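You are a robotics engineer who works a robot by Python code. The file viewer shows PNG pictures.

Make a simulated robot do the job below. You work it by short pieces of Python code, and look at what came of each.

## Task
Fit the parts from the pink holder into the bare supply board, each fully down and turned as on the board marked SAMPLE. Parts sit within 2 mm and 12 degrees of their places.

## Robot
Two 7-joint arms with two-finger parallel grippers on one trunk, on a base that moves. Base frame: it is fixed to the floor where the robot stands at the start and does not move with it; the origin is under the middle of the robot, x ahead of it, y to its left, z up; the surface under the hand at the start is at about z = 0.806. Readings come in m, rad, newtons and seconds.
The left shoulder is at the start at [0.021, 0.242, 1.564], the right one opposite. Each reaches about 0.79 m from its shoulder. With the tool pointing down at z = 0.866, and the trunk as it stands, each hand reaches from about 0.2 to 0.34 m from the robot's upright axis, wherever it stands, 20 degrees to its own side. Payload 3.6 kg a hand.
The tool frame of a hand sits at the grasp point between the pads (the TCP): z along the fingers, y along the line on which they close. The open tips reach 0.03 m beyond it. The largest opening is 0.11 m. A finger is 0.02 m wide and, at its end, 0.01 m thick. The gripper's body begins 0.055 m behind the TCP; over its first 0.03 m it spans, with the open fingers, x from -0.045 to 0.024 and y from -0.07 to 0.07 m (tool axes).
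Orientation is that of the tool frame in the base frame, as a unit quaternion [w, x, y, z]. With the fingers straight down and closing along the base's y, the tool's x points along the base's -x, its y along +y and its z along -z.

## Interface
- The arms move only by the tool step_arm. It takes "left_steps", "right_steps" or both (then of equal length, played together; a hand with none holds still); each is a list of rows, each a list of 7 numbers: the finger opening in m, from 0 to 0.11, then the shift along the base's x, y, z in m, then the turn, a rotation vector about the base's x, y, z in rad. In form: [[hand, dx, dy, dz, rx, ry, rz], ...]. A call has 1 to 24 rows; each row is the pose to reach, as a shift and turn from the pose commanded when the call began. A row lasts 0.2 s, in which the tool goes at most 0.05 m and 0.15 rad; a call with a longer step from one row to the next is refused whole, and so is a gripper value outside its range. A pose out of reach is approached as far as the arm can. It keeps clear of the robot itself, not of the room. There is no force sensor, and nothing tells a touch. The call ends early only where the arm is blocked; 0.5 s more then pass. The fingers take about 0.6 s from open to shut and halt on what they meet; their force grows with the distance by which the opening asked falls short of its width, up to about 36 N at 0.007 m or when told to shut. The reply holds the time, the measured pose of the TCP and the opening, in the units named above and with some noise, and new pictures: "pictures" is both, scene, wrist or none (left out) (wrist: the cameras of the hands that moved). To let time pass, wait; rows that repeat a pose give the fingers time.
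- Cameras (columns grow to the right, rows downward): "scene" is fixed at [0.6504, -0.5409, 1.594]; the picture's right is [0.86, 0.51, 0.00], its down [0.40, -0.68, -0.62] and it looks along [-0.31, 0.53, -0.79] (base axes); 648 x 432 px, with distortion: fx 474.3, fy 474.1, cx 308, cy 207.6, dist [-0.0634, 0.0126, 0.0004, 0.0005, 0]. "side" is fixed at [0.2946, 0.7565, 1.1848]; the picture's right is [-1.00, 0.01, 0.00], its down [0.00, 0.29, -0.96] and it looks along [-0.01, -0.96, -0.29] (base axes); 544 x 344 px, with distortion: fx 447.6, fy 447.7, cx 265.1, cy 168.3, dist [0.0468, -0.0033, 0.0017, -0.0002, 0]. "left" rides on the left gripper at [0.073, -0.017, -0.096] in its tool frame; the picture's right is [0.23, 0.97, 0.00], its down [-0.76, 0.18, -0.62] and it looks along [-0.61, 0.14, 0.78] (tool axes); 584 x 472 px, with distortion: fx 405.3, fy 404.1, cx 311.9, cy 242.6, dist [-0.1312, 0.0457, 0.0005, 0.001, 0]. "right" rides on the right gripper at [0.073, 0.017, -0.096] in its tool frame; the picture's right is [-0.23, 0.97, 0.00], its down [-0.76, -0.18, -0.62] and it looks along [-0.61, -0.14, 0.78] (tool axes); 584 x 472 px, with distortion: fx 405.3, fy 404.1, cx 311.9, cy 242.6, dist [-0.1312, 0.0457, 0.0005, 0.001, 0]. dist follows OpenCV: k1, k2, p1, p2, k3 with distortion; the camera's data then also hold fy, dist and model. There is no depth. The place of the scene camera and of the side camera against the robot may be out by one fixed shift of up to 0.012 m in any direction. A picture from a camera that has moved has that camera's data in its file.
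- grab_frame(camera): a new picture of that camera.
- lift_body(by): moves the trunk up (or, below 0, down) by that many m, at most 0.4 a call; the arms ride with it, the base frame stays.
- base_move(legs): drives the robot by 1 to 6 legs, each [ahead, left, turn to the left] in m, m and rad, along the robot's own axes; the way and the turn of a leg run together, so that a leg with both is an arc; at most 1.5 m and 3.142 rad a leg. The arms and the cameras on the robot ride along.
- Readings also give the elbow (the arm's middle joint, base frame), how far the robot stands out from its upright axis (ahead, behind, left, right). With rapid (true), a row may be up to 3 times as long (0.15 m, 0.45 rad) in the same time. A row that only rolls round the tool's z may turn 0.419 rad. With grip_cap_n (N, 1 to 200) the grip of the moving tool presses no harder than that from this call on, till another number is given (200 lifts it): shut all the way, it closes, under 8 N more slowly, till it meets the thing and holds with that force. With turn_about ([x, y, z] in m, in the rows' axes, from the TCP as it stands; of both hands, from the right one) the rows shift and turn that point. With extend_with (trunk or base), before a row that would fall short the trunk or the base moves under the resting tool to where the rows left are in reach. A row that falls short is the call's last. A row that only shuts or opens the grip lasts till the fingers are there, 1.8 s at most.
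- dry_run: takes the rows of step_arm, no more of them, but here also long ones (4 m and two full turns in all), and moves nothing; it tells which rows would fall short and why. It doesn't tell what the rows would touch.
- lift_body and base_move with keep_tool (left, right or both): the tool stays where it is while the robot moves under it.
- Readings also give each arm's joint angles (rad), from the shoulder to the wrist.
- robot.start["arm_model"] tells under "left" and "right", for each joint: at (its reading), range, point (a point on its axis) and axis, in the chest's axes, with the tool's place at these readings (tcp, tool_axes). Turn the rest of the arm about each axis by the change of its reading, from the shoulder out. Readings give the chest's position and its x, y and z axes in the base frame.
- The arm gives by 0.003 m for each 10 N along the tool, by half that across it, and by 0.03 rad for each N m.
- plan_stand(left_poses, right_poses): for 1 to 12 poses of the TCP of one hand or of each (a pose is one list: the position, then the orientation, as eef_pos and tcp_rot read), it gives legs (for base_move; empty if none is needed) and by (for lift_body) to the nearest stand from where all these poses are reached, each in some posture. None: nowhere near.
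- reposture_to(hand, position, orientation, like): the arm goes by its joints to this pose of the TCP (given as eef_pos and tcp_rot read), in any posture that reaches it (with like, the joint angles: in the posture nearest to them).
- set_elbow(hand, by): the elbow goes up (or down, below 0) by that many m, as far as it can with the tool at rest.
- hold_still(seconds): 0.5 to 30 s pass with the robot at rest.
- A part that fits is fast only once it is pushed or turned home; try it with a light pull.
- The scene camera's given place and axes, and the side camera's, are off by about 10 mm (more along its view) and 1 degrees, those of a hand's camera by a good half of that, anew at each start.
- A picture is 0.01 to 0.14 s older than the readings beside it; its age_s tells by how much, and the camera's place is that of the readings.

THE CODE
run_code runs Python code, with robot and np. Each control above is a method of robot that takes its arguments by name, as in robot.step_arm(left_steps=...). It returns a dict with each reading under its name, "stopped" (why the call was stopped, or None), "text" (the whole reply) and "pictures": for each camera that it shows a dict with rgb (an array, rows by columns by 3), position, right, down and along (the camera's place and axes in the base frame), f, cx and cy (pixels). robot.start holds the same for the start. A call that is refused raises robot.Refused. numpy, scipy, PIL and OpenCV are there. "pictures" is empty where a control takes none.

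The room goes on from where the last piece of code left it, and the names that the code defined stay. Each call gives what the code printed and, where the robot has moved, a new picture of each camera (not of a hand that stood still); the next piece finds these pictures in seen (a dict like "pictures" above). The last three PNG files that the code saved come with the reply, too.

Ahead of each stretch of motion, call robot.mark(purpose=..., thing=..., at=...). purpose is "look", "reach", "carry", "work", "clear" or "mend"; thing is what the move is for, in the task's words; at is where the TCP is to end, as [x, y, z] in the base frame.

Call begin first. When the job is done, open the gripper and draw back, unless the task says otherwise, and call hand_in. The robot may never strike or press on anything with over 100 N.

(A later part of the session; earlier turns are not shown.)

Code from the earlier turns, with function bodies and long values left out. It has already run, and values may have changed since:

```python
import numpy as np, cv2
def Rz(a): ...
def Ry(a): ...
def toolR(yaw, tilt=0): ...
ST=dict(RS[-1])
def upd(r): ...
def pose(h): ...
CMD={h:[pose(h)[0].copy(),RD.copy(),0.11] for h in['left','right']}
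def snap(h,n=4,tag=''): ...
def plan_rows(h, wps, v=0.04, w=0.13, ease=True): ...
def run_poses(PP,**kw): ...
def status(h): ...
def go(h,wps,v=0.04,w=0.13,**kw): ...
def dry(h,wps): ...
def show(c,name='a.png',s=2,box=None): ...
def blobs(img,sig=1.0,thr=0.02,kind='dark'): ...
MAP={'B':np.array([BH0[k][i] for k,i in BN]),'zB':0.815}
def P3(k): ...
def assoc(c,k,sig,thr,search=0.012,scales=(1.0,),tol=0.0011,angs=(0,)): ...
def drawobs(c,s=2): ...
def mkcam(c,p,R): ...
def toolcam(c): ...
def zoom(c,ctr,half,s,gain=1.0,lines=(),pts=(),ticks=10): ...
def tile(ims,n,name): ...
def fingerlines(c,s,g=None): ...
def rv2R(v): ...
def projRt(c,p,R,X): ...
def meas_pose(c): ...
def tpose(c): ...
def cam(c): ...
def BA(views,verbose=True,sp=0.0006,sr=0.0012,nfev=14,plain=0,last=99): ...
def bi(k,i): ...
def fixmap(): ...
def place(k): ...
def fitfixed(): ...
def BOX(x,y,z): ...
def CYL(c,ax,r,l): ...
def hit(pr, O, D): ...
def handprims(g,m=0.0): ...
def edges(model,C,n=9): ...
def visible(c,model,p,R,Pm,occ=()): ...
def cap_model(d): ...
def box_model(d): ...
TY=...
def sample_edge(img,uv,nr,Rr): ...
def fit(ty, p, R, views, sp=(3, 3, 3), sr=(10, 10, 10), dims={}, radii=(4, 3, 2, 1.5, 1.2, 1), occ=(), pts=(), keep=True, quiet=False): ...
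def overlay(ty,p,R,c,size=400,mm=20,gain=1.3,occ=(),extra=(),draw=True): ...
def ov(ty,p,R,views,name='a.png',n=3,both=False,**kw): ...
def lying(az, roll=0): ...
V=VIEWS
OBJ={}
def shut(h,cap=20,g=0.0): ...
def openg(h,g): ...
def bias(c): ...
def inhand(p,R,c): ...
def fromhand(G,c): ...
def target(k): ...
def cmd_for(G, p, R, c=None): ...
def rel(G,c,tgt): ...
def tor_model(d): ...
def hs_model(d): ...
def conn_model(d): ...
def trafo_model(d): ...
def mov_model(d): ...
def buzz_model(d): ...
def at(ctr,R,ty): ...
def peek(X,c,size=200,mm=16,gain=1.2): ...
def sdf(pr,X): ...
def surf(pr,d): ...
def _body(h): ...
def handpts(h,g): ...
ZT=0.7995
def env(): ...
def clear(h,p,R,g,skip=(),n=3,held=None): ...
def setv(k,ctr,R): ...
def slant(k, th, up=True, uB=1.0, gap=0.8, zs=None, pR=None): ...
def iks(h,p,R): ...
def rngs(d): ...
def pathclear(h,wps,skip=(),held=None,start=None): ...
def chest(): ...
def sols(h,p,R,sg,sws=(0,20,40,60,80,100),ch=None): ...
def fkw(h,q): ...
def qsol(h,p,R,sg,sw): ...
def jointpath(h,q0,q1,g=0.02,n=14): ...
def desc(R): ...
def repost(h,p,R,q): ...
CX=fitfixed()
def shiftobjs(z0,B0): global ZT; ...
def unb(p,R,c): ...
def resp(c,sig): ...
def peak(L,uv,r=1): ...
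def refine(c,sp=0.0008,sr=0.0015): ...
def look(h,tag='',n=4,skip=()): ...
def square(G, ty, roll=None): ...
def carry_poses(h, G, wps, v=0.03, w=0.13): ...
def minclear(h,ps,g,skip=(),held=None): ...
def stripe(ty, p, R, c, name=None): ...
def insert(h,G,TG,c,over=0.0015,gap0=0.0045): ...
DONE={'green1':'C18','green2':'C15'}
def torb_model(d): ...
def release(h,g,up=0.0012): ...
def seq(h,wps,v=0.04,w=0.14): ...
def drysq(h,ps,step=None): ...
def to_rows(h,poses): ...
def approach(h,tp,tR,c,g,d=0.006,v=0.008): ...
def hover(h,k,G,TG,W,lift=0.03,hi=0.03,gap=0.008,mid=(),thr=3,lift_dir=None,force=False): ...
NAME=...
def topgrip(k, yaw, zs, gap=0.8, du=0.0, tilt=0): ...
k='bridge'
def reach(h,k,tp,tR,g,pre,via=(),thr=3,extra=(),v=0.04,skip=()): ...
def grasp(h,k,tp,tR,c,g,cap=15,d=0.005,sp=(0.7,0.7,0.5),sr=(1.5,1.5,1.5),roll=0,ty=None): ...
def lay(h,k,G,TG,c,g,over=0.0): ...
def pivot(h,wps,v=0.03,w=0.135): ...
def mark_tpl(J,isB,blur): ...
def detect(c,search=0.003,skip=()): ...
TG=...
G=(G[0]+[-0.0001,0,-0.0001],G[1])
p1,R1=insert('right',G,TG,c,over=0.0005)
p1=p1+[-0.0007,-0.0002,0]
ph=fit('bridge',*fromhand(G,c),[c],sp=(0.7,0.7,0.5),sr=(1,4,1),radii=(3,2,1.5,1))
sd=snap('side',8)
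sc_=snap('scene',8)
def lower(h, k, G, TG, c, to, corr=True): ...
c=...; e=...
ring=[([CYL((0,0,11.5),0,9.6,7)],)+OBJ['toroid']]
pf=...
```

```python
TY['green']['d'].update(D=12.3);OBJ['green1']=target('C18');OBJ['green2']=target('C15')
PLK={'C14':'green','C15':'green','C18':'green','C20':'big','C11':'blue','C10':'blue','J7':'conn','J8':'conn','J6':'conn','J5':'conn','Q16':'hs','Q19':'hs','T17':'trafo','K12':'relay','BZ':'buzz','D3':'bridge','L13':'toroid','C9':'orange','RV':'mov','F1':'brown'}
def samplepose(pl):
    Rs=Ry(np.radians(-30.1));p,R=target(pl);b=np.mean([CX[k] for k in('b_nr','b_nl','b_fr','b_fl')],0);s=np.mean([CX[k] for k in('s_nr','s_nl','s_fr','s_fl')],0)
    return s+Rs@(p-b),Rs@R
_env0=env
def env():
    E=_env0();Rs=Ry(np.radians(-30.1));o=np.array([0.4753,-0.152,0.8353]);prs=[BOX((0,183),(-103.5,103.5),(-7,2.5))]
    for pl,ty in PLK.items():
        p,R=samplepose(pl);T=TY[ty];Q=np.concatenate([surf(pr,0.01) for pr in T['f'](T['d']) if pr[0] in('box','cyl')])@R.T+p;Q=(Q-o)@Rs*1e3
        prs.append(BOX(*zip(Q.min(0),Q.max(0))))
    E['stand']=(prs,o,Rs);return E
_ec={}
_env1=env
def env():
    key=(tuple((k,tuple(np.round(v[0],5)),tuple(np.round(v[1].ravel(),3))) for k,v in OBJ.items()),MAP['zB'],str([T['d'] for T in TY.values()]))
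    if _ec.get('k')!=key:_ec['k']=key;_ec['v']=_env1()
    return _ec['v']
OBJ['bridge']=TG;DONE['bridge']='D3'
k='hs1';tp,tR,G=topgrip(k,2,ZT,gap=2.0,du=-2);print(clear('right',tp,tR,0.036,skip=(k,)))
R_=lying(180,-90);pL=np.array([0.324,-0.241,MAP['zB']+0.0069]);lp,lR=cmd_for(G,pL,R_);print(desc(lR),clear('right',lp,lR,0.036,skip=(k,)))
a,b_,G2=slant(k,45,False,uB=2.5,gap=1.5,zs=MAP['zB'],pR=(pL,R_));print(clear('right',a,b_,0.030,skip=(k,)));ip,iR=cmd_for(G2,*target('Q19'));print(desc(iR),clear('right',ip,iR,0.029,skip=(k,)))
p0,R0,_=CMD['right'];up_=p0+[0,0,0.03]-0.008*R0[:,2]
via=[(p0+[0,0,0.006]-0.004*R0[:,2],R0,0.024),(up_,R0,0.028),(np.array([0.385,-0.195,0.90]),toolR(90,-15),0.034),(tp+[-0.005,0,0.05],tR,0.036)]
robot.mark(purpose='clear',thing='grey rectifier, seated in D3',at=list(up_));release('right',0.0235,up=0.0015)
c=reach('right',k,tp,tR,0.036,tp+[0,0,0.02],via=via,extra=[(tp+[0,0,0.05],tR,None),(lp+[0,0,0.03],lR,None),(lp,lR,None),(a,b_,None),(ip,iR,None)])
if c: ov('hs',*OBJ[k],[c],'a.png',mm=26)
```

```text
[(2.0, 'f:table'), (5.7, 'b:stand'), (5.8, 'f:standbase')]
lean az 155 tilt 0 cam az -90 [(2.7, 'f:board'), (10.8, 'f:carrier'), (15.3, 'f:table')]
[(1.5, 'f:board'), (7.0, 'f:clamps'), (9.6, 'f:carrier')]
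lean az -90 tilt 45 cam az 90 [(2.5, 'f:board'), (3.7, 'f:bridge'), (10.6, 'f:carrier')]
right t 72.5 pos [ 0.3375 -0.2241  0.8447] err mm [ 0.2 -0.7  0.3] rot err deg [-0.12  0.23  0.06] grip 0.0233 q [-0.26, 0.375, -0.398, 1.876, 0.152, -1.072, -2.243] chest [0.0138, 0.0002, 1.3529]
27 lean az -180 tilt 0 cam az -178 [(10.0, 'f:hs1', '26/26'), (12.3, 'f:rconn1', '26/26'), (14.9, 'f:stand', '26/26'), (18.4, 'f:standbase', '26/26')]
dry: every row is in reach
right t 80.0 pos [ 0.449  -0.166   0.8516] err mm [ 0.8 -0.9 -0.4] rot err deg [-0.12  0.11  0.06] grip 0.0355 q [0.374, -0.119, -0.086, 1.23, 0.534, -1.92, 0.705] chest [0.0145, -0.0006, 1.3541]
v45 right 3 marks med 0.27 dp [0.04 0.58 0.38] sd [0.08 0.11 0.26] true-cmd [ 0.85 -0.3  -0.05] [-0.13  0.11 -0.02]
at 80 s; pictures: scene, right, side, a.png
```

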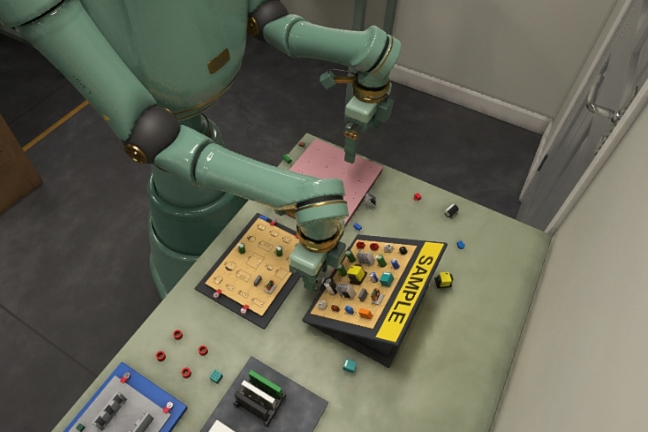

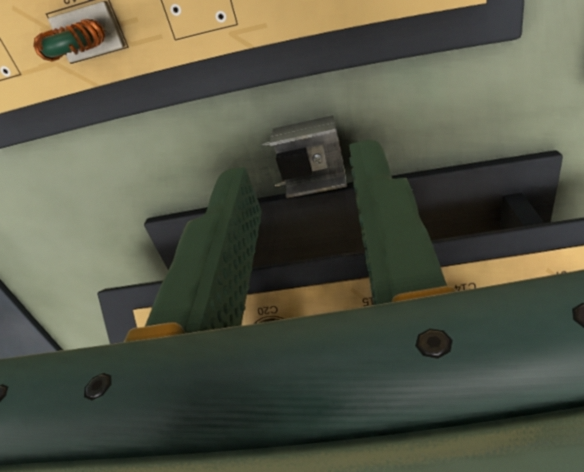

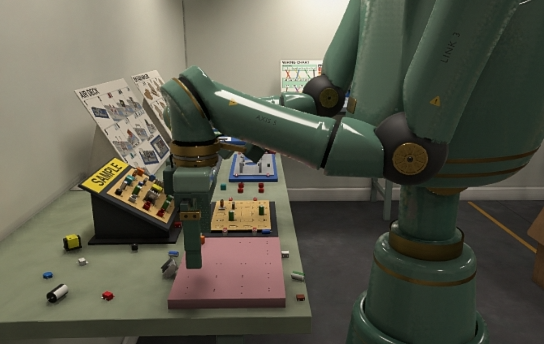

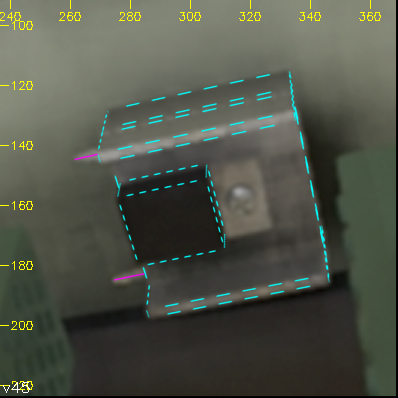

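```python
tp,tR,G=topgrip(k,2,ZT,gap=3.0,du=-2)
approach('right',tp,tR,c,0.035,d=0.008,v=0.01);shut('right',10)
cg=look('right','hs1 grip');pg=fit('hs',*OBJ[k],[cg],sp=(0.7,1,0.3),sr=(1,1,1),radii=(3,2,1.5,1));G=inhand(*pg,cg);print(G[0]*1e3)
ims=[overlay('hs',*pg,cg,400,26)]
if 0.023<ST['right_grip_width']<0.030:
    p0,R0,_=CMD['right']
    c=hover('right',k,G,(pL,R_),0.028,lift=0.03,hi=0.035,gap=0.006,mid=[(p0+[-0.03,-0.015,0.05],Rz(np.radians(10))@R0,None)],thr=2)
    if c:
        ph=fit('hs',*fromhand(G,c),[c],sp=(0.7,0.7,0.5),sr=(1,1,2),radii=(3,2,1.5,1));G=inhand(*ph,c);rel(G,c,(pL,R_));ims.append(overlay('hs',*ph,c,400,26))
tile(ims,2,'a.png')
```

```text
right t 80.8 pos [ 0.4486 -0.1642  0.8331] err mm [1.3 0.6 0. ] rot err deg [-0.24  0.11  0.16] grip 0.0355 q [0.382, -0.101, -0.112, 1.155, 0.515, -1.822, 0.679] chest [0.0144, -0.0006, 1.3541]
right t 82.0 pos [ 0.4481 -0.1644  0.833 ] err mm [ 0.8  0.4 -0.1] rot err deg [-0.24  0.11  0.16] grip 0.0282 q [0.38, -0.101, -0.112, 1.157, 0.515, -1.824, 0.677] chest [0.0144, -0.0005, 1.3541]
v46: no marks
hs p [ 0.4485 -0.1744  0.8064] up [-0.036  0.999  0.008] x [-0.999 -0.036 -0.015] yaw -177.9 n 233 medres 0.22 {}
   moved [-0.04  0.62  0.39 -0.19  0.16 -0.72] sd [0.16 0.07 0.24 0.57 0.27 0.5 ]
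[-0.0387 -9.9822 26.6376]
15 lean az 124 tilt 1 cam az -90 [(6.1, 'part:board', '15/15'), (9.1, 'f:board', '15/15'), (14.2, 'part:carrier', '15/15'), (14.4, 'part:stand', '1/15')]
dry: every row is in reach
right t 85.4 pos [ 0.3115 -0.2414  0.8519] err mm [-2.3 -0.7 -0.2] rot err deg [ 0.03 -0.25 -0.09] grip 0.0282 q [-0.033, 0.358, -0.335, 1.817, 0.941, -1.972, -0.532] chest [0.0143, -0.0006, 1.3541]
v47 right 12 marks med 0.10 dp [1.72 0.2  0.32] sd [0.06 0.06 0.11] true-cmd [-0.54 -0.54  0.14] [ 0.03 -0.25  0.01]
hs p [ 0.3235 -0.2418  0.8261] up [-1.    -0.004 -0.008] x [ 0.004 -1.     0.006] yaw -89.8 n 233 medres 0.21 {}
   moved [-0.1  -0.3   0.29  0.21  0.23  0.38] sd [0.07 0.15 0.27 0.44 0.27 0.52]
  part-target mm [-0.52 -0.77  6.51] deg [-0.3 -0.5  0.2]
at 85 s; pictures: scene, right, side, a.png
```

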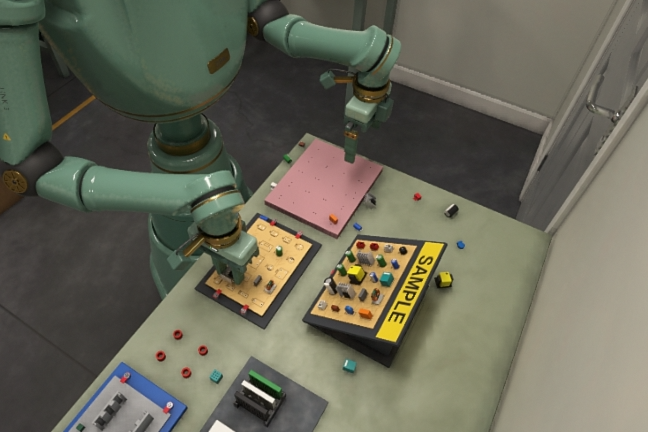

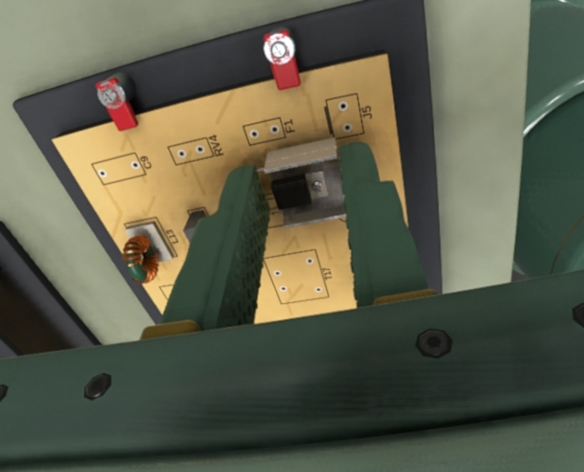

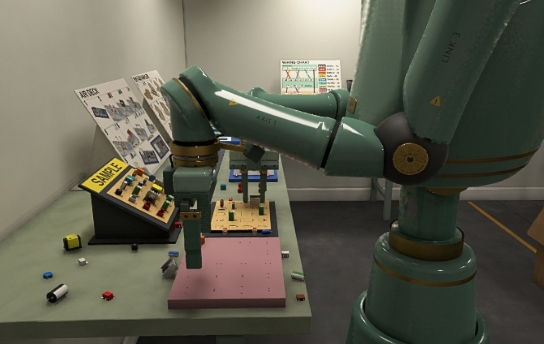

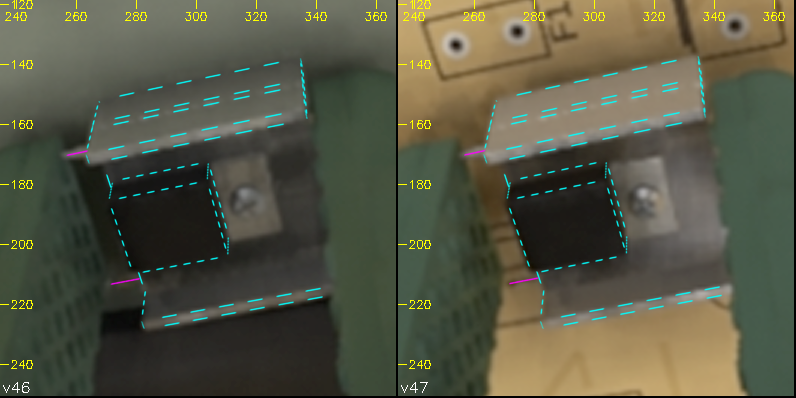

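```python
LEAD=4.3
c1=lay('right',k,G,(pL+[0,0,0.0002],R_),c,0.035)
def flat(k,roll): 
    p,R=OBJ[k];OBJ[k]=(p,lying(np.degrees(np.arctan2(R[1,2],R[0,2])),roll))
flat(k,-90)
tp,tR,G=slant(k,45,False,uB=2.5,gap=1.8,zs=MAP['zB']);p0,R0,_=CMD['right'];pre=tp-0.012*tR[:,2]+[0,0,0.010]
ps=pivot('right',[(p0+[0,0,0.016],R0,0.035),(pre+[0,0,0.003],tR,0.031),(pre,tR,0.031)]);mc=minclear('right',ps,None);print(mc)
if drysq('right',ps) and mc[0][0]>1:
    robot.mark(purpose='reach',thing='heat sink, gripped anew at a slant',at=list(tp));run_poses({'right':ps});c=look('right','hs1 pre2')
    OBJ[k]=fit('hs',*OBJ[k],[c],sp=(.5,.5,.3),sr=(1,1,1),radii=(3,2,1.5,1))
    pf=fit('bridge',*OBJ['bridge'],[c,c1,V[47]],sp=(1,1,1),sr=(2,2,3),radii=(3,2,1.5,1),occ=[env()[k]]);print((pf[0]-target('D3')[0])*1e3)
    tile([overlay('hs',*OBJ[k],c,500,22,gain=1.6),overlay('bridge',*OBJ['bridge'],c,500,16,gain=1.6)],2,'a.png')
```

```text
right t 86.4 pos [ 0.3145 -0.2398  0.8446] err mm [ 0.   0.2 -1.2] rot err deg [-0.15  0.1   0.31] grip 0.0282 q [-0.023, 0.353, -0.342, 1.784, 0.937, -1.957, -0.545] chest [0.0143, -0.0006, 1.3541]
v48 right 12 marks med 0.06 dp [ 0.01 -0.64  1.08] sd [0.05 0.05 0.1 ] true-cmd [ 0.02 -0.43 -0.17] [-0.16  0.09  0.27]
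  part-target mm [ 0.4   0.06 -0.36] deg [-0.2  0.3  0.3]
right t 87.3 pos [ 0.3153 -0.2394  0.846 ] err mm [0.8 0.6 0.2] rot err deg [-0.07  0.18 -0.18] grip 0.0364 q [-0.021, 0.349, -0.342, 1.78, 0.935, -1.955, -0.539] chest [0.0142, -0.0006, 1.3541]
[(6.2, 'f:hs1', '1/15'), (16.5, 'f:board', '6/15'), (17.3, 'f:bridge', '1/15'), (18.4, 'f:clamps', '15/15')]
dry: every row is in reach
right t 91.4 pos [ 0.2851 -0.2407  0.8606] err mm [-0.   0.4 -0.6] rot err deg [ 0.19 -0.18  0.19] grip 0.0333 q [-0.586, -0.079, 0.059, 1.99, 0.272, -0.674, 0.0] chest [0.0142, -0.0006, 1.3537]
v49 right 17 marks med 0.22 dp [-0.34 -0.24 -0.43] sd [0.1  0.05 0.07] true-cmd [-0.37  0.18 -1.04] [ 0.12 -0.19  0.12]
hs p [ 0.3241 -0.241   0.8199] up [-1.    -0.006 -0.007] x [ 0.006 -1.    -0.006] yaw -89.6 n 300 medres 0.29 {}
   moved [-0.34 -0.11  0.06  0.43  0.09 -0.36] sd [0.31 0.05 0.12 0.27 0.23 0.27]
bridge p [ 0.3607 -0.2237  0.8129] up [-0.016 -0.015  1.   ] x [-1.    -0.004 -0.016] yaw -179.8 n 70 medres 0.12 {}
   moved [-0.27  0.03  0.27 -0.83  0.89  0.21] sd [0.24 0.09 0.16 0.8  1.29 2.04]
[-0.1734  0.1259  0.2712]
at 91 s; pictures: scene, right, side, a.png
```

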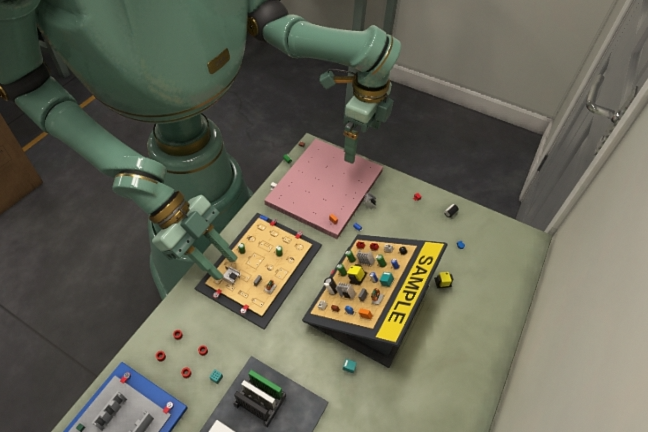

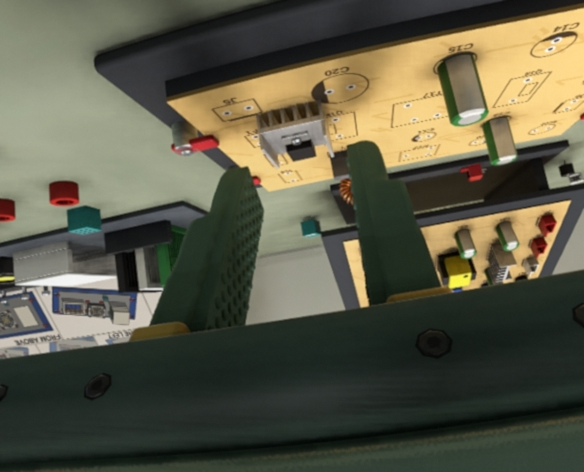

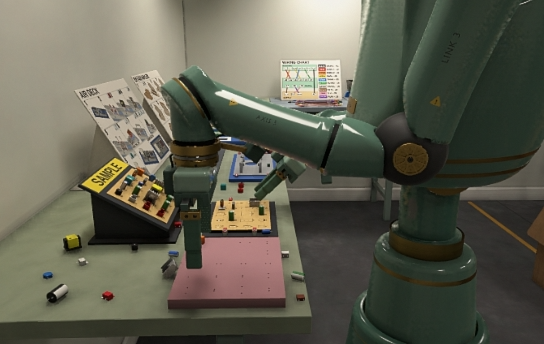

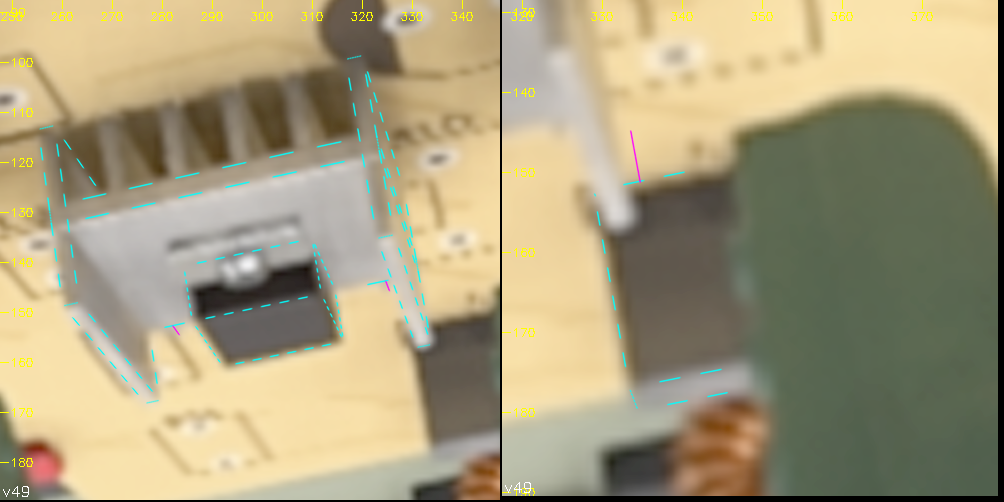

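```python
tp,tR,G=slant(k,45,False,uB=2.5,gap=1.8,zs=MAP['zB'])
cg,G,G0=grasp('right',k,tp,tR,c,0.031,15,sp=(0.5,0.5,0.4),sr=(1,1,1))
ims=[overlay('hs',*fromhand(G,cg),cg,400,22,gain=1.5)];TG=target('Q19')
if 0.022<ST['right_grip_width']<0.025:
    c=hover('right',k,G,TG,0.0237,lift=0.03,hi=0.03,gap=0.0062,thr=2)
    if c:
        ph=fit('hs',*fromhand(G,c),[c],sp=(0.5,0.5,0.4),sr=(1.5,1,1),radii=(3,2,1.5,1));print(inhand(*ph,c)[0]*1e3,G[0]*1e3);rel(G,c,TG);ims.append(overlay('hs',*fromhand(G,c),c,400,22))
tile(ims,2,'a.png')
```

```text
right t 92.9 pos [ 0.2935 -0.2428  0.8423] err mm [ 0.  -1.4 -1.4] rot err deg [-0.09 -0.16 -0.32] grip 0.0332 q [-0.541, -0.079, 0.063, 1.904, 0.248, -0.62, -0.01] chest [0.0142, -0.0003, 1.3537]
right t 94.1 pos [ 0.2933 -0.2427  0.8423] err mm [-0.2 -1.3 -1.4] rot err deg [-0.03 -0.16 -0.17] grip 0.0232 q [-0.543, -0.079, 0.063, 1.906, 0.248, -0.62, -0.01] chest [0.0142, -0.0006, 1.3537]
v50 right 11 marks med 0.18 dp [-0.12  1.24  0.21] sd [0.14 0.05 0.07] true-cmd [-0.3  -0.06 -1.15] [-0.05 -0.13 -0.13]
hs p [ 0.3238 -0.2415  0.82  ] up [-1.    -0.003 -0.01 ] x [ 0.003 -1.    -0.002] yaw -89.8 n 210 medres 0.24 {}
   moved [-0.25 -0.09  0.11  0.16  0.09 -0.28] sd [0.34 0.07 0.11 0.31 0.28 0.33]
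tool off [ 0.03 -0.24  0.12] G [-5.52  0.   37.59] G0 [-5.6   0.   37.87]
18 lean az -90 tilt 45 cam az 90 [(6.2, 'part:board', '18/18'), (6.4, 'f:bridge', '18/18'), (8.4, 'f:board', '18/18'), (14.3, 'part:carrier', '18/18')]
dry: every row is in reach
right t 99.1 pos [ 0.3303 -0.2487  0.8516] err mm [ 0.4 -0.1  2.4] rot err deg [-0.06 -0.07 -0.03] grip 0.0232 q [0.003, 0.365, 0.014, 1.422, 1.726, -1.81, 1.969] chest [0.0144, -0.0005, 1.3538]
v51 right 16 marks med 0.18 dp [ 0.79  0.66 -1.51] sd [0.07 0.06 0.13] true-cmd [1.15 0.59 0.84] [-0.01  0.03  0.11]
hs p [ 0.3309 -0.2249  0.8199] up [ 0.003 -0.019  1.   ] x [-1.    -0.001  0.003] yaw -179.9 n 210 medres 0.23 {}
   moved [-0.07  0.08  0.18 -1.1  -0.14 -0.04] sd [0.07 0.12 0.29 0.42 0.31 0.28]
[-5.1731 -0.1004 37.6852] [-5.5203  0.     37.5921]
  part-target mm [1.09 0.59 7.04] deg [-0.   0.   0.1]
at 99 s; pictures: scene, right, side, a.png
```

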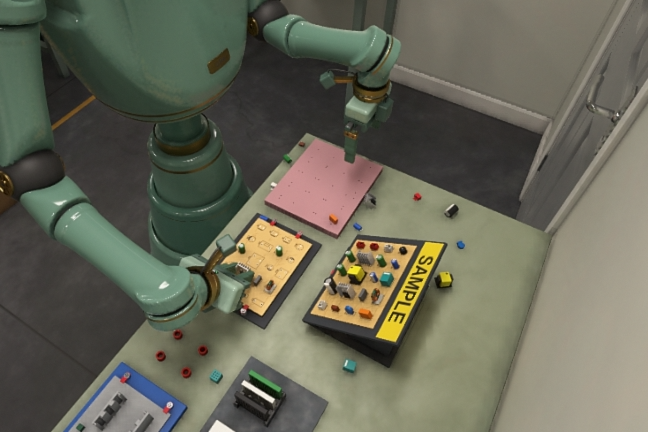

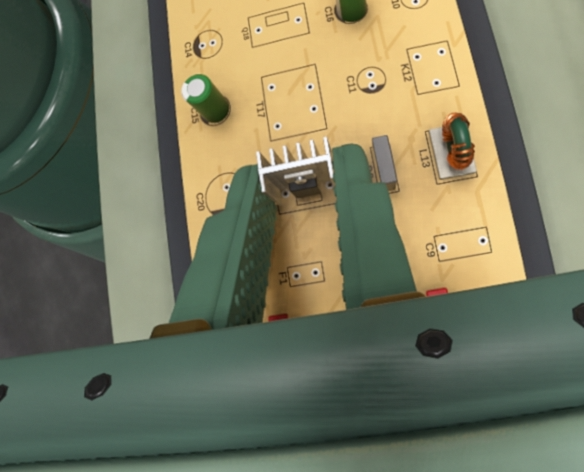

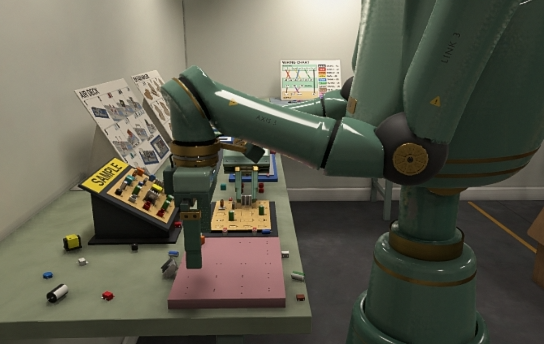

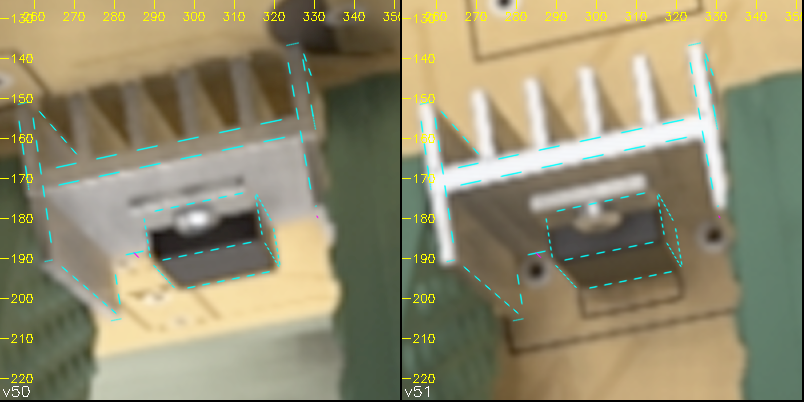

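```python
def seat(h,k,G,TG,c,over=0.0015,tol=0.00045):
    e=fromhand(G,c)[0]-TG[0]
    for it in range(3):
        if np.hypot(*e[:2])<tol and e[2]<0.0066:break
        c,e=lower(h,k,G,TG,c,0.0055)
        if np.hypot(*e[:2])<0.0008:break
    c,e=lower(h,k,G,TG,c,0.0020)
    if e[2]>0.0032: print('NOT ENTERED');return c,False
    c,e=lower(h,k,G,TG,c,-over,corr=np.hypot(*e[:2])>0.0006);return c,True
G=(G[0]+[0.0002,0,0.0001],G[1])
c,ok=seat('right',k,G,TG,c)
tile([overlay('hs',*TG,c,500,20)],1,'a.png')
```

```text
right t 100.0 pos [ 0.33   -0.2487  0.848 ] err mm [1.1 0.7 0.4] rot err deg [-0.14 -0.06  0.15] grip 0.0232 q [0.002, 0.365, 0.014, 1.415, 1.723, -1.806, 1.96] chest [0.0143, -0.0006, 1.3538]
v52 right 16 marks med 0.12 dp [ 0.16 -0.92  0.02] sd [0.06 0.05 0.11] true-cmd [ 1.3  -0.18  0.39] [-0.12  0.04  0.17]
  part-target mm [ 0.13 -0.83  5.  ] deg [-0.1  0.   0.2]
right t 100.3 pos [ 0.3291 -0.2486  0.8486] err mm [0.4 0.  0.5] rot err deg [-0.06 -0.07 -0.03] grip 0.0232 q [0.002, 0.363, 0.014, 1.415, 1.721, -1.805, 1.958] chest [0.0143, -0.0006, 1.3538]
v53 right 16 marks med 0.13 dp [ 0.86 -0.27 -1.05] sd [0.07 0.06 0.13] true-cmd [ 1.23 -0.27 -0.57] [-0.07 -0.01  0.15]
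  part-target mm [-0.04 -0.06  4.56] deg [-0.1 -0.   0.1]
right t 101.0 pos [ 0.3281 -0.2476  0.8483] err mm [-0.7  0.9  2.7] rot err deg [ 0.2  -0.18  0.01] grip 0.0232 q [0.002, 0.363, 0.014, 1.414, 1.726, -1.803, 1.955] chest [0.014, -0.0003, 1.3539]
v54 right 16 marks med 0.16 dp [ 1.56 -0.57 -0.62] sd [0.06 0.06 0.12] true-cmd [0.9  0.37 2.11] [ 0.22 -0.1   0.12]
  part-target mm [-0.27  0.79  4.8 ] deg [ 0.2 -0.1  0.1]
NOT ENTERED
at 101 s; pictures: scene, side, a.png
```

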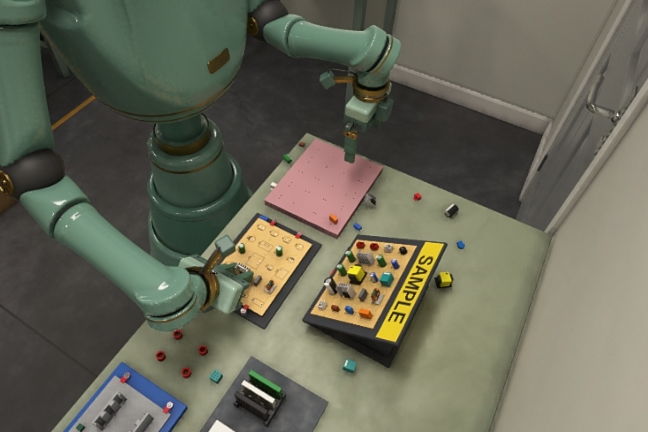

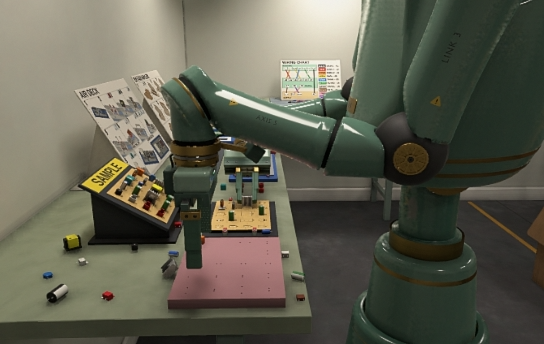

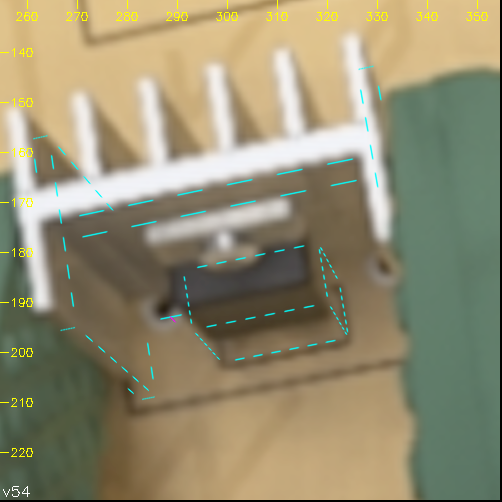

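```python
robot.mark(purpose='mend',thing='heat sink: leads missed the holes, slide them in',at=list(CMD['right'][0]))
p,R,g=CMD['right']
run_poses({'right':[(p+[0,0,0.0024],R,g),(p+[0.0001,-0.0005,0.0024],R,g),(p+[0.0001,-0.0007,0.0014],R,g)]})
c=look('right','hs1 s',skip=(k,));e=rel(G,c,TG)
ph=fit('hs',*fromhand(G,c),[c],sp=(0.5,0.5,0.4),sr=(1.5,1,1),radii=(3,2,1.5,1));print((ph[0]-TG[0])*1e3,(ph[0]-LEAD*1e-3*ph[1][:,2]-TG[0])*1e3)
```

```text
right t 101.8 pos [ 0.33   -0.2492  0.8484] err mm [1.1 0.  1.4] rot err deg [-0.03 -0.02  0.26] grip 0.0232 q [0.003, 0.367, 0.012, 1.412, 1.726, -1.805, 1.957] chest [0.014, -0.0005, 1.3539]
v55 right 17 marks med 0.12 dp [-0.04 -0.77 -0.54] sd [0.06 0.05 0.11] true-cmd [ 1.09 -0.73  0.89] [-0.01  0.07  0.2 ]
  part-target mm [-0.11 -1.13  4.88] deg [-0.   0.1  0.2]
hs p [ 0.3299 -0.227   0.8177] up [-0.002 -0.014  1.   ] x [-1.    -0.003 -0.002] yaw -179.8 n 210 medres 0.25 {}
   moved [ 0.01 -0.18  0.16 -0.8   0.16 -0.01] sd [0.07 0.12 0.29 0.4  0.31 0.29]
[-0.064  -1.1448  5.0428] [-0.0574 -1.0854  0.7433]
at 102 s; pictures: scene, side
```

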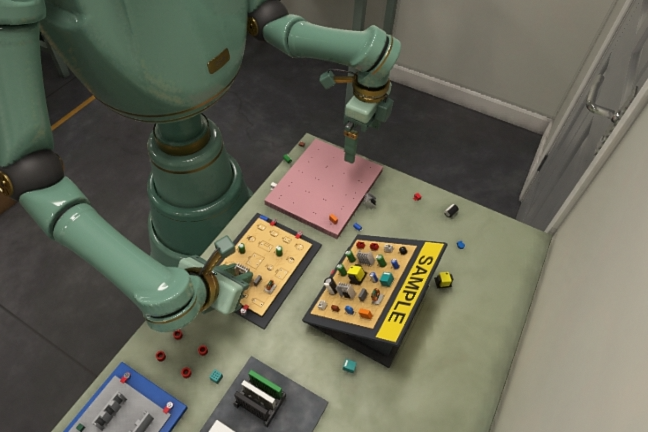

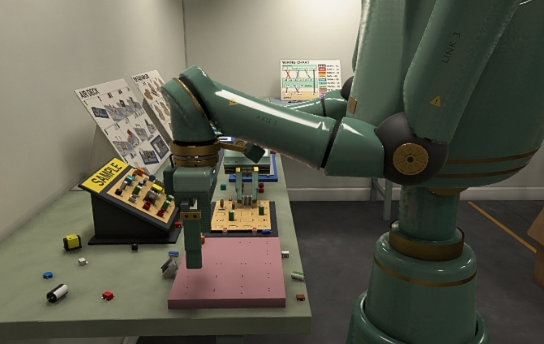

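```python
p,R,g=CMD['right']
run_poses({'right':[(p+[0,0.0003,0],R,g),(p+[0,0.0006,-0.0002],R,g),(p+[0,0.0009,-0.0004],R,g),(p+[0,0.001,-0.0006],R,g)]})
c=look('right','hs1 s',skip=(k,));e=rel(G,c,TG)
```

```text
right t 102.7 pos [ 0.33   -0.2491  0.8484] err mm [ 1.1 -0.9  2. ] rot err deg [-0.03 -0.11  0.04] grip 0.0232 q [0.002, 0.367, 0.012, 1.414, 1.726, -1.805, 1.957] chest [0.014, -0.0007, 1.3538]
v56 right 14 marks med 0.13 dp [-0.14 -0.81 -0.55] sd [0.07 0.06 0.12] true-cmd [ 0.99 -1.67  1.48] [-0.03 -0.05  0.17]
  part-target mm [-0.12 -1.08  4.87] deg [-0.  -0.   0.2]
at 103 s; pictures: scene, side
```

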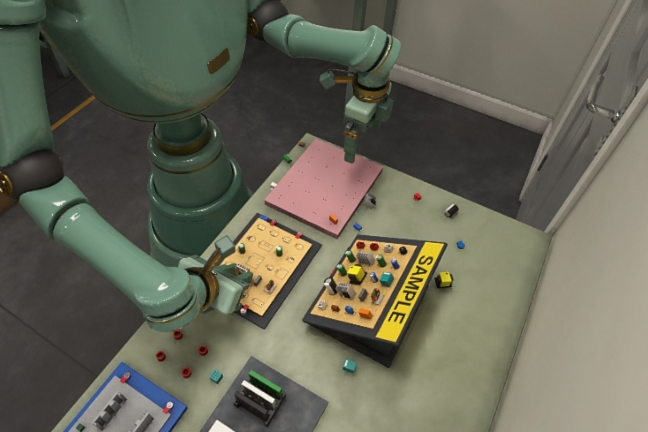

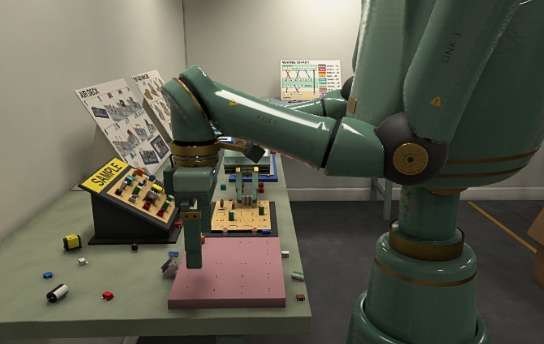

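```python
p,R,g=CMD['right'];b0=np.array([0.0012,-0.0002,0.0]);ip,iR=cmd_for(G,*TG);q=ip-b0
run_poses({'right':[(q+[0,0,0.0055],R,g),(q+[0,0,0.0065],R,g),(q+[0,0,0.006],R,g)]})
c=look('right','hs1 s',skip=(k,));e=rel(G,c,TG)
for i in range(2):
    upd(robot.hold_still(seconds=0.5));c=look('right','hs1 s',skip=(k,));e=rel(G,c,TG)
```

```text
right t 103.5 pos [ 0.3283 -0.2492  0.8492] err mm [-0.4 -0.6  0.2] rot err deg [-0.24 -0.11  0.04] grip 0.0232 q [-0.003, 0.368, 0.012, 1.424, 1.724, -1.803, 1.962] chest [0.0143, -0.0007, 1.3538]
v57 right 16 marks med 0.16 dp [ 0.58 -0.12 -0.55] sd [0.07 0.06 0.13] true-cmd [ 0.14 -0.67 -0.32] [-0.18 -0.01  0.17]
  part-target mm [-1.12 -0.57  5.61] deg [-0.2 -0.   0.2]
v58 right 16 marks med 0.15 dp [ 0.67 -0.12 -0.61] sd [0.07 0.06 0.13] true-cmd [ 0.23 -0.77 -0.27] [-0.17 -0.    0.16]
  part-target mm [-1.04 -0.66  5.66] deg [-0.2 -0.   0.2]
v59 right 15 marks med 0.17 dp [ 0.63 -0.09 -0.58] sd [0.07 0.06 0.13] true-cmd [ 0.29 -0.75 -0.25] [-0.17 -0.01  0.17]
  part-target mm [-0.97 -0.64  5.68] deg [-0.2 -0.   0.2]
at 105 s; pictures: scene, side
```

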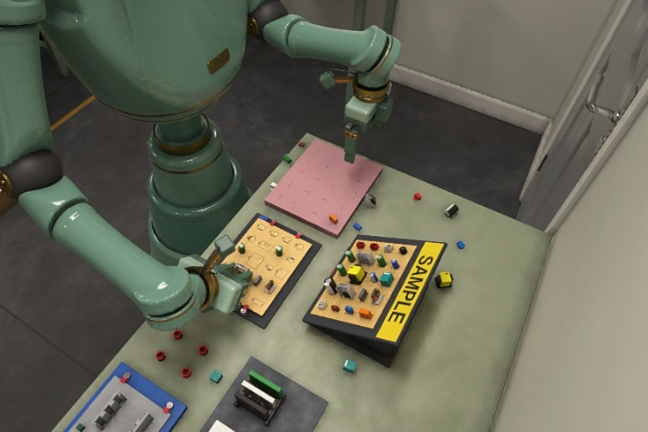

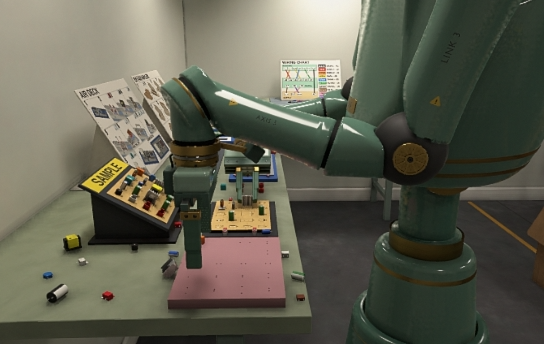

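```python
def nudge(h,k,G,TG,c,gap,gain=1.0):
    e=fromhand(G,c)[0]-TG[0];p,R,g=CMD[h];q=p-gain*e*[1,1,0]+[0,0,gap-e[2]]
    run_poses({h:[((p+q)/2,R,g),(q,R,g)]});c=look(h,k+' h',skip=(k,));return c,rel(G,c,TG)
robot.mark(purpose='carry',thing='heat sink into Q19',at=list(ip))
c,e=nudge('right',k,G,TG,c,0.0053)
if np.hypot(*e[:2])<0.0006:
    c,e=lower('right',k,G,TG,c,0.002,corr=False)
```

```text
right t 105.0 pos [ 0.3297 -0.2489  0.8488] err mm [-0.  -0.9  0.2] rot err deg [-0.14 -0.06  0.15] grip 0.0232 q [0.002, 0.367, 0.01, 1.417, 1.724, -1.803, 1.96] chest [0.0143, -0.0007, 1.3538]
v60 right 16 marks med 0.12 dp [ 0.56 -0.03 -0.55] sd [0.06 0.06 0.11] true-cmd [ 0.55 -0.92 -0.34] [-0.11  0.02  0.18]
  part-target mm [ 0.24 -0.14  5.23] deg [-0.1  0.   0.2]
right t 105.9 pos [ 0.3296 -0.2481  0.8446] err mm [-0.1 -0.1 -0.8] rot err deg [-0.14 -0.06  0.15] grip 0.0232 q [0.007, 0.363, 0.009, 1.401, 1.717, -1.798, 1.946] chest [0.0142, -0.0006, 1.3538]
v61 right 16 marks med 0.15 dp [ 0.9  -0.52  0.23] sd [0.06 0.05 0.11] true-cmd [ 0.79 -0.61 -0.53] [-0.1  -0.    0.22]
  part-target mm [0.47 0.18 1.82] deg [-0.1 -0.   0.2]
at 106 s; pictures: scene, right, side
```

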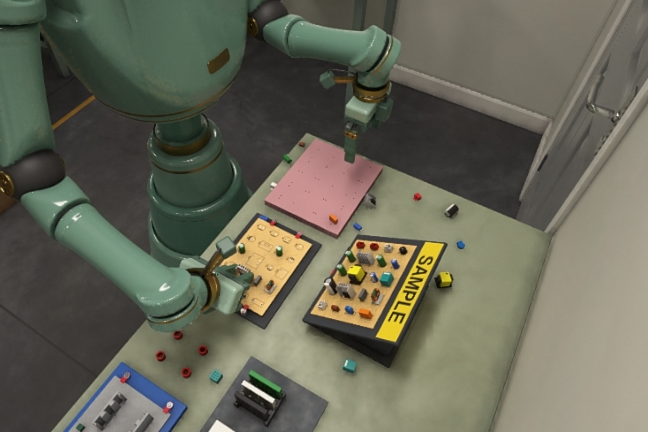

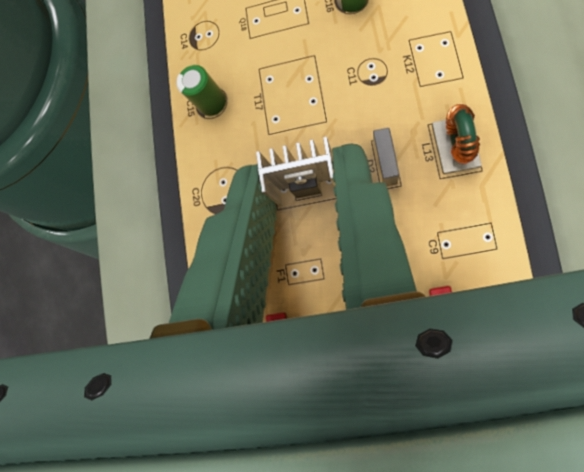

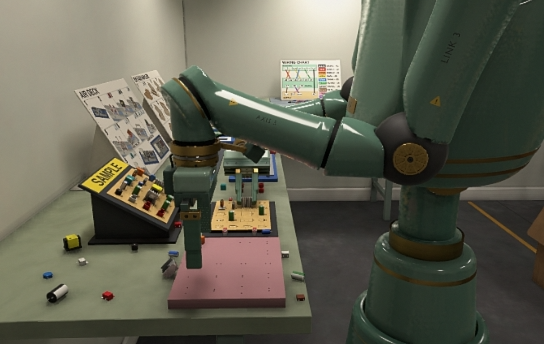

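```python
robot.mark(purpose='work',thing='heat sink: press home',at=list(ip))
c,e=lower('right',k,G,TG,c,-0.0015,corr=True)
OBJ[k]=TG;DONE[k]='Q19'
def seat(h,k,G,TG,c,over=0.0015):
    e=fromhand(G,c)[0]-TG[0]
    for att in range(3):
        for it in range(4):
            if np.hypot(*e[:2])<0.00042 and 0.0048<e[2]<0.0068:break
            c,e=nudge(h,k,G,TG,c,0.0056,0.9)
        b0=bias(c)[0];c,e=lower(h,k,G,TG,c,0.0022,corr=False)
        if e[2]<0.0036:break
        print('NOT ENTERED');p,R,g=CMD[h];robot.mark(purpose='mend',thing=NAME[k]+': leads missed the holes, line up anew',at=[float(x) for x in p])
        q=p+[0,0,0.0038]-0.5*e*[1,1,0];run_poses({h:[(q+[0,0,0.0006],R,g),(q,R,g)]});c=look(h,k+' h',skip=(k,));e=rel(G,c,TG)
    else: return c,False
    if over is not None:
        robot.mark(purpose='work',thing=NAME[k]+': press home',at=[float(x) for x in cmd_for(G,*TG)[0]]);c,e=lower(h,k,G,TG,c,-over,corr=np.hypot(*e[:2])>0.0005)
    return c,True
k='rconn1'
for tilt in(0,10,15,20):
  for dx in(0,-0.003,-0.006,-0.009):
    tp,tR,G=topgrip(k,5,ZT+0.0045,gap=1.0-tilt*0.08,du=-4.5,tilt=tilt);tp=tp+[dx,0,0];print(tilt,dx,clear('right',tp,tR,0.026,skip=(k,)))
pL=np.array([0.33,-0.19,MAP['zB']+0.0043])
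for th,up in((45,False),(50,False),(55,False),(55,True)):
    a,b_,G2=slant(k,th,up,uB=-0.5,gap=0.8,zs=MAP['zB'],pR=(pL,lying(180,-90)))
    for pl in('J7','J8','J6'):
        ip,iR=cmd_for(G2,*target(pl));print(th,up,pl,desc(iR),clear('right',ip+[0,0,0.0015],iR,0.018,skip=(k,)),rngs(iks('right',ip,iR)),rngs(iks('left',ip,iR)))
```

```text
right t 106.8 pos [ 0.3296 -0.2489  0.8438] err mm [ 0.4 -0.7  1.8] rot err deg [0.09 0.01 0.18] grip 0.0232 q [0.007, 0.361, 0.01, 1.391, 1.721, -1.794, 1.936] chest [0.0139, -0.0004, 1.3539]
v62 right 17 marks med 0.12 dp [ 0.61  0.03 -0.46] sd [0.06 0.05 0.11] true-cmd [ 0.98 -0.68  1.3 ] [0.1  0.04 0.19]
  part-target mm [0.18 0.03 0.41] deg [0.1 0.  0.2]
0 0 [(-4.6, 'f:stand'), (-1.8, 'b:stand'), (-0.7, 'f:standbase')]
0 -0.003 [(-4.7, 'f:stand'), (-0.3, 'b:stand'), (1.0, 'f:standbase')]
0 -0.006 [(-3.4, 'f:stand'), (1.0, 'f:standbase'), (1.2, 'b:stand')]
0 -0.009 [(-1.3, 'f:stand'), (1.0, 'f:standbase'), (2.7, 'b:stand')]
10 0 [(-4.4, 'f:stand'), (-0.6, 'f:standbase'), (4.7, 'f:table')]
10 -0.003 [(-1.8, 'f:stand'), (0.7, 'f:standbase'), (4.7, 'f:table')]
10 -0.006 [(0.8, 'f:stand'), (1.3, 'f:standbase'), (4.7, 'f:table')]
10 -0.009 [(1.8, 'f:standbase'), (3.4, 'f:stand'), (4.7, 'f:table')]
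15 0 [(-2.5, 'f:stand'), (-0.4, 'f:standbase'), (4.3, 'f:table')]
15 -0.003 [(0.0, 'f:stand'), (0.6, 'f:standbase'), (4.3, 'f:table')]
15 -0.006 [(1.3, 'f:standbase'), (2.7, 'f:stand'), (4.3, 'f:table')]
15 -0.009 [(2.1, 'f:standbase'), (4.3, 'f:table'), (5.6, 'f:stand')]
20 0 [(-0.6, 'f:stand'), (-0.4, 'f:standbase'), (3.9, 'f:table')]
20 -0.003 [(0.4, 'f:standbase'), (2.1, 'f:stand'), (3.9, 'f:table')]
20 -0.006 [(1.4, 'f:standbase'), (3.9, 'f:table'), (5.1, 'f:stand')]
20 -0.009 [(2.4, 'f:standbase'), (3.9, 'f:table'), (8.1, 'f:stand')]
45 False J7 lean az 90 tilt 45 cam az -90 [(-0.4, 'f:clamps'), (1.0, 'f:board'), (6.3, 'f:blue2')] {1: (-10, 110), -1: (-10, 110)} {1: (0, 120), -1: (-20, 120)}
45 False J8 lean az 90 tilt 45 cam az -90 [(-0.4, 'f:clamps'), (1.0, 'f:board'), (9.1, 'f:carrier')] {1: (-10, 120), -1: (-10, 120)} {1: (0, 120), -1: (-20, 120)}
45 False J6 lean az 90 tilt 45 cam az -90 [(-0.4, 'f:clamps'), (1.0, 'f:board'), (9.1, 'f:carrier')] {1: (0, 120), -1: (0, 120)} {1: (0, 120), -1: (-20, 120)}
50 False J7 lean az 90 tilt 40 cam az -90 [(-0.7, 'f:clamps'), (1.0, 'f:board'), (5.9, 'f:blue2')] {1: (-10, 120), -1: (-10, 120)} {1: (20, 100), -1: (-20, 120)}
50 False J8 lean az 90 tilt 40 cam az -90 [(-0.7, 'f:clamps'), (1.0, 'f:board'), (9.1, 'f:carrier')] {1: (-10, 120), -1: (-10, 120)} {1: (10, 110), -1: (-20, 120)}
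50 False J6 lean az 90 tilt 40 cam az -90 [(-0.8, 'f:clamps'), (1.0, 'f:board'), (9.1, 'f:carrier')] {1: (0, 120), -1: (0, 120)} {1: (10, 120), -1: (-20, 110)}
55 False J7 lean az 90 tilt 35 cam az -90 [(-1.1, 'f:clamps'), (1.0, 'f:board'), (5.4, 'f:blue2')] {1: (-20, 120), -1: (-20, 120)} {1: (30, 110), -1: (-20, 120)}
55 False J8 lean az 90 tilt 35 cam az -90 [(-1.1, 'f:clamps'), (1.0, 'f:board'), (9.1, 'f:carrier')] {1: (-10, 120), -1: (-10, 120)} {1: (30, 120), -1: (-20, 120)}
55 False J6 lean az 90 tilt 35 cam az -90 [(-1.1, 'f:clamps'), (1.0, 'f:board'), (9.1, 'f:carrier')] {1: (-10, 120), -1: (-10, 120)} {1: (20, 120), -1: (-10, 120)}
55 True J7 lean az 90 tilt 35 cam az 90 [(-1.1, 'f:clamps'), (1.0, 'f:board'), (5.4, 'f:blue2')] {1: (-20, 120), -1: (-20, 120)} {1: (30, 110), -1: (-20, 120)}
55 True J8 lean az 90 tilt 35 cam az 90 [(-1.1, 'f:clamps'), (1.0, 'f:board'), (9.1, 'f:carrier')] {1: (-10, 120), -1: (20, 120)} {1: (30, 120), -1: (-20, 120)}
55 True J6 lean az 90 tilt 35 cam az 90 [(-1.1, 'f:clamps'), (1.0, 'f:board'), (9.1, 'f:carrier')] {1: (-10, 120), -1: (-10, 120)} {1: (20, 120), -1: (-10, 120)}
at 107 s; pictures: scene, side
```

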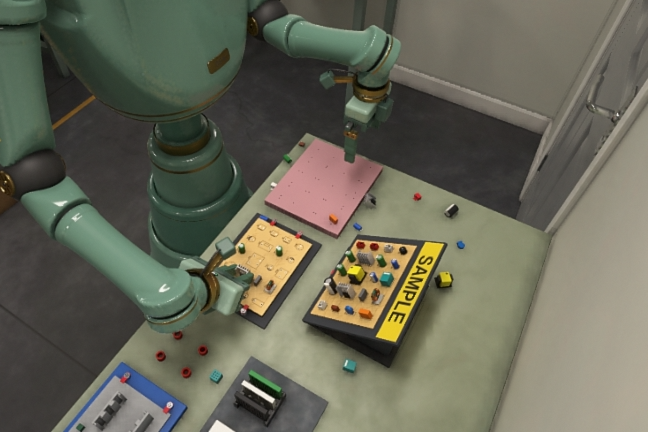

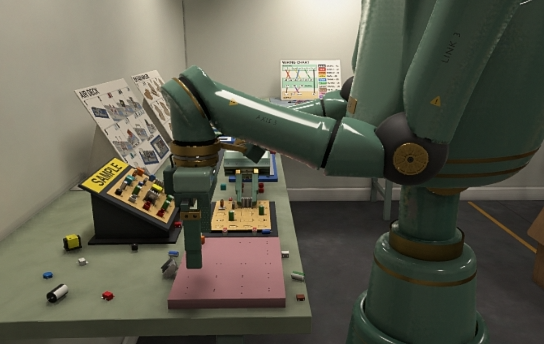

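```python
_env00=_env0
def _env0():
    E=_env00();zt=ZT*1e3;zb=MAP['zB']*1e3;I=np.eye(3);o=np.zeros(3)
    E['clamps']=([BOX((x-4,x+4),y,(zb,zb+2.6)) for x in(310.8,371) for y in((-103,-85),(-290,-273))]+[CYL((x,y,(zt+zb+4.5)/2),2,4.8,zb+4.5-zt) for x in(310.8,371) for y in(-90,-285)],o,I)
    E['standbase']=([BOX((465,636),(-241,-62),(zt,805.3)),BOX((484,625),(-238,-64),(zt,833)),BOX((560,625),(-238,-64),(zt,880))],o,I)
    return E
_ec.clear()
k='rconn1';tp,tR,G=topgrip(k,5,0.8041,gap=0,du=-4.5,tilt=20);tp=tp+[-0.004,0,0];G=(tR.T@(OBJ[k][0]-tp),tR.T@OBJ[k][1]);print(clear('right',tp,tR,0.026,skip=(k,)),clear('right',tp,tR,0.026))
p0,R0,_=CMD['right'];up_=p0+[0,0,0.034]-0.01*R0[:,2];pre=tp-0.016*tR[:,2]+[-0.002,0,0]
via=[(p0+[0,0,0.008]-0.004*R0[:,2],R0,0.028),(up_,R0,0.028),(np.array([0.415,-0.155,0.895]),toolR(0,15),0.026),(pre-0.015*tR[:,2]+[-0.004,0,0],tR,0.026)]
robot.mark(purpose='clear',thing='heat sink, seated in Q19',at=list(up_));release('right',0.0275,up=0.0015)
c=reach('right',k,tp,tR,0.026,pre,via=via,thr=2.5)
if c:
    OBJ[k]=fit('conn',*OBJ[k],[c,V[29],V[7]],sp=(.5,.5,.5),sr=(1,1,1),radii=(3,2,1.5,1))
    ov('conn',*OBJ[k],[c],'a.png',mm=26,gain=1.6)
```

```text
[(0.3, 'f:standbase'), (3.1, 'f:stand'), (4.1, 'f:table')] [(0.3, 'f:standbase'), (1.5, 'f:rconn1'), (3.1, 'f:stand')]
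right t 108.0 pos [ 0.3295 -0.2485  0.8437] err mm [ 0.3 -0.3  0.2] rot err deg [0.2  0.12 0.14] grip 0.0276 q [0.007, 0.363, 0.009, 1.393, 1.723, -1.794, 1.939] chest [0.0143, -0.0006, 1.3538]
19 lean az -175 tilt 20 cam az -175 [(5.2, 'f:stand', '18/18'), (11.2, 'f:rconn1', '18/18'), (11.3, 'f:standbase', '18/18'), (15.3, 'f:hs1', '5/18')]
dry: every row is in reach
right t 112.2 pos [ 0.4526 -0.1323  0.8509] err mm [1.5 1.  0.2] rot err deg [-0.23 -0.18  0.31] grip 0.0267 q [0.382, 0.279, -0.77, 1.44, 0.646, -1.452, 1.047] chest [0.0143, -0.0007, 1.3541]
v63: no marks
conn p [ 0.4729 -0.1294  0.8093] up [ 0.085 -0.996  0.027] x [0.996 0.086 0.014] yaw 4.9 n 397 medres 0.24 {}
   moved [ 0.32  0.12 -0.31 -0.01 -0.26 -0.32] sd [0.16 0.04 0.15 0.51 0.52 0.63]
at 112 s; pictures: scene, right, side, a.png
```

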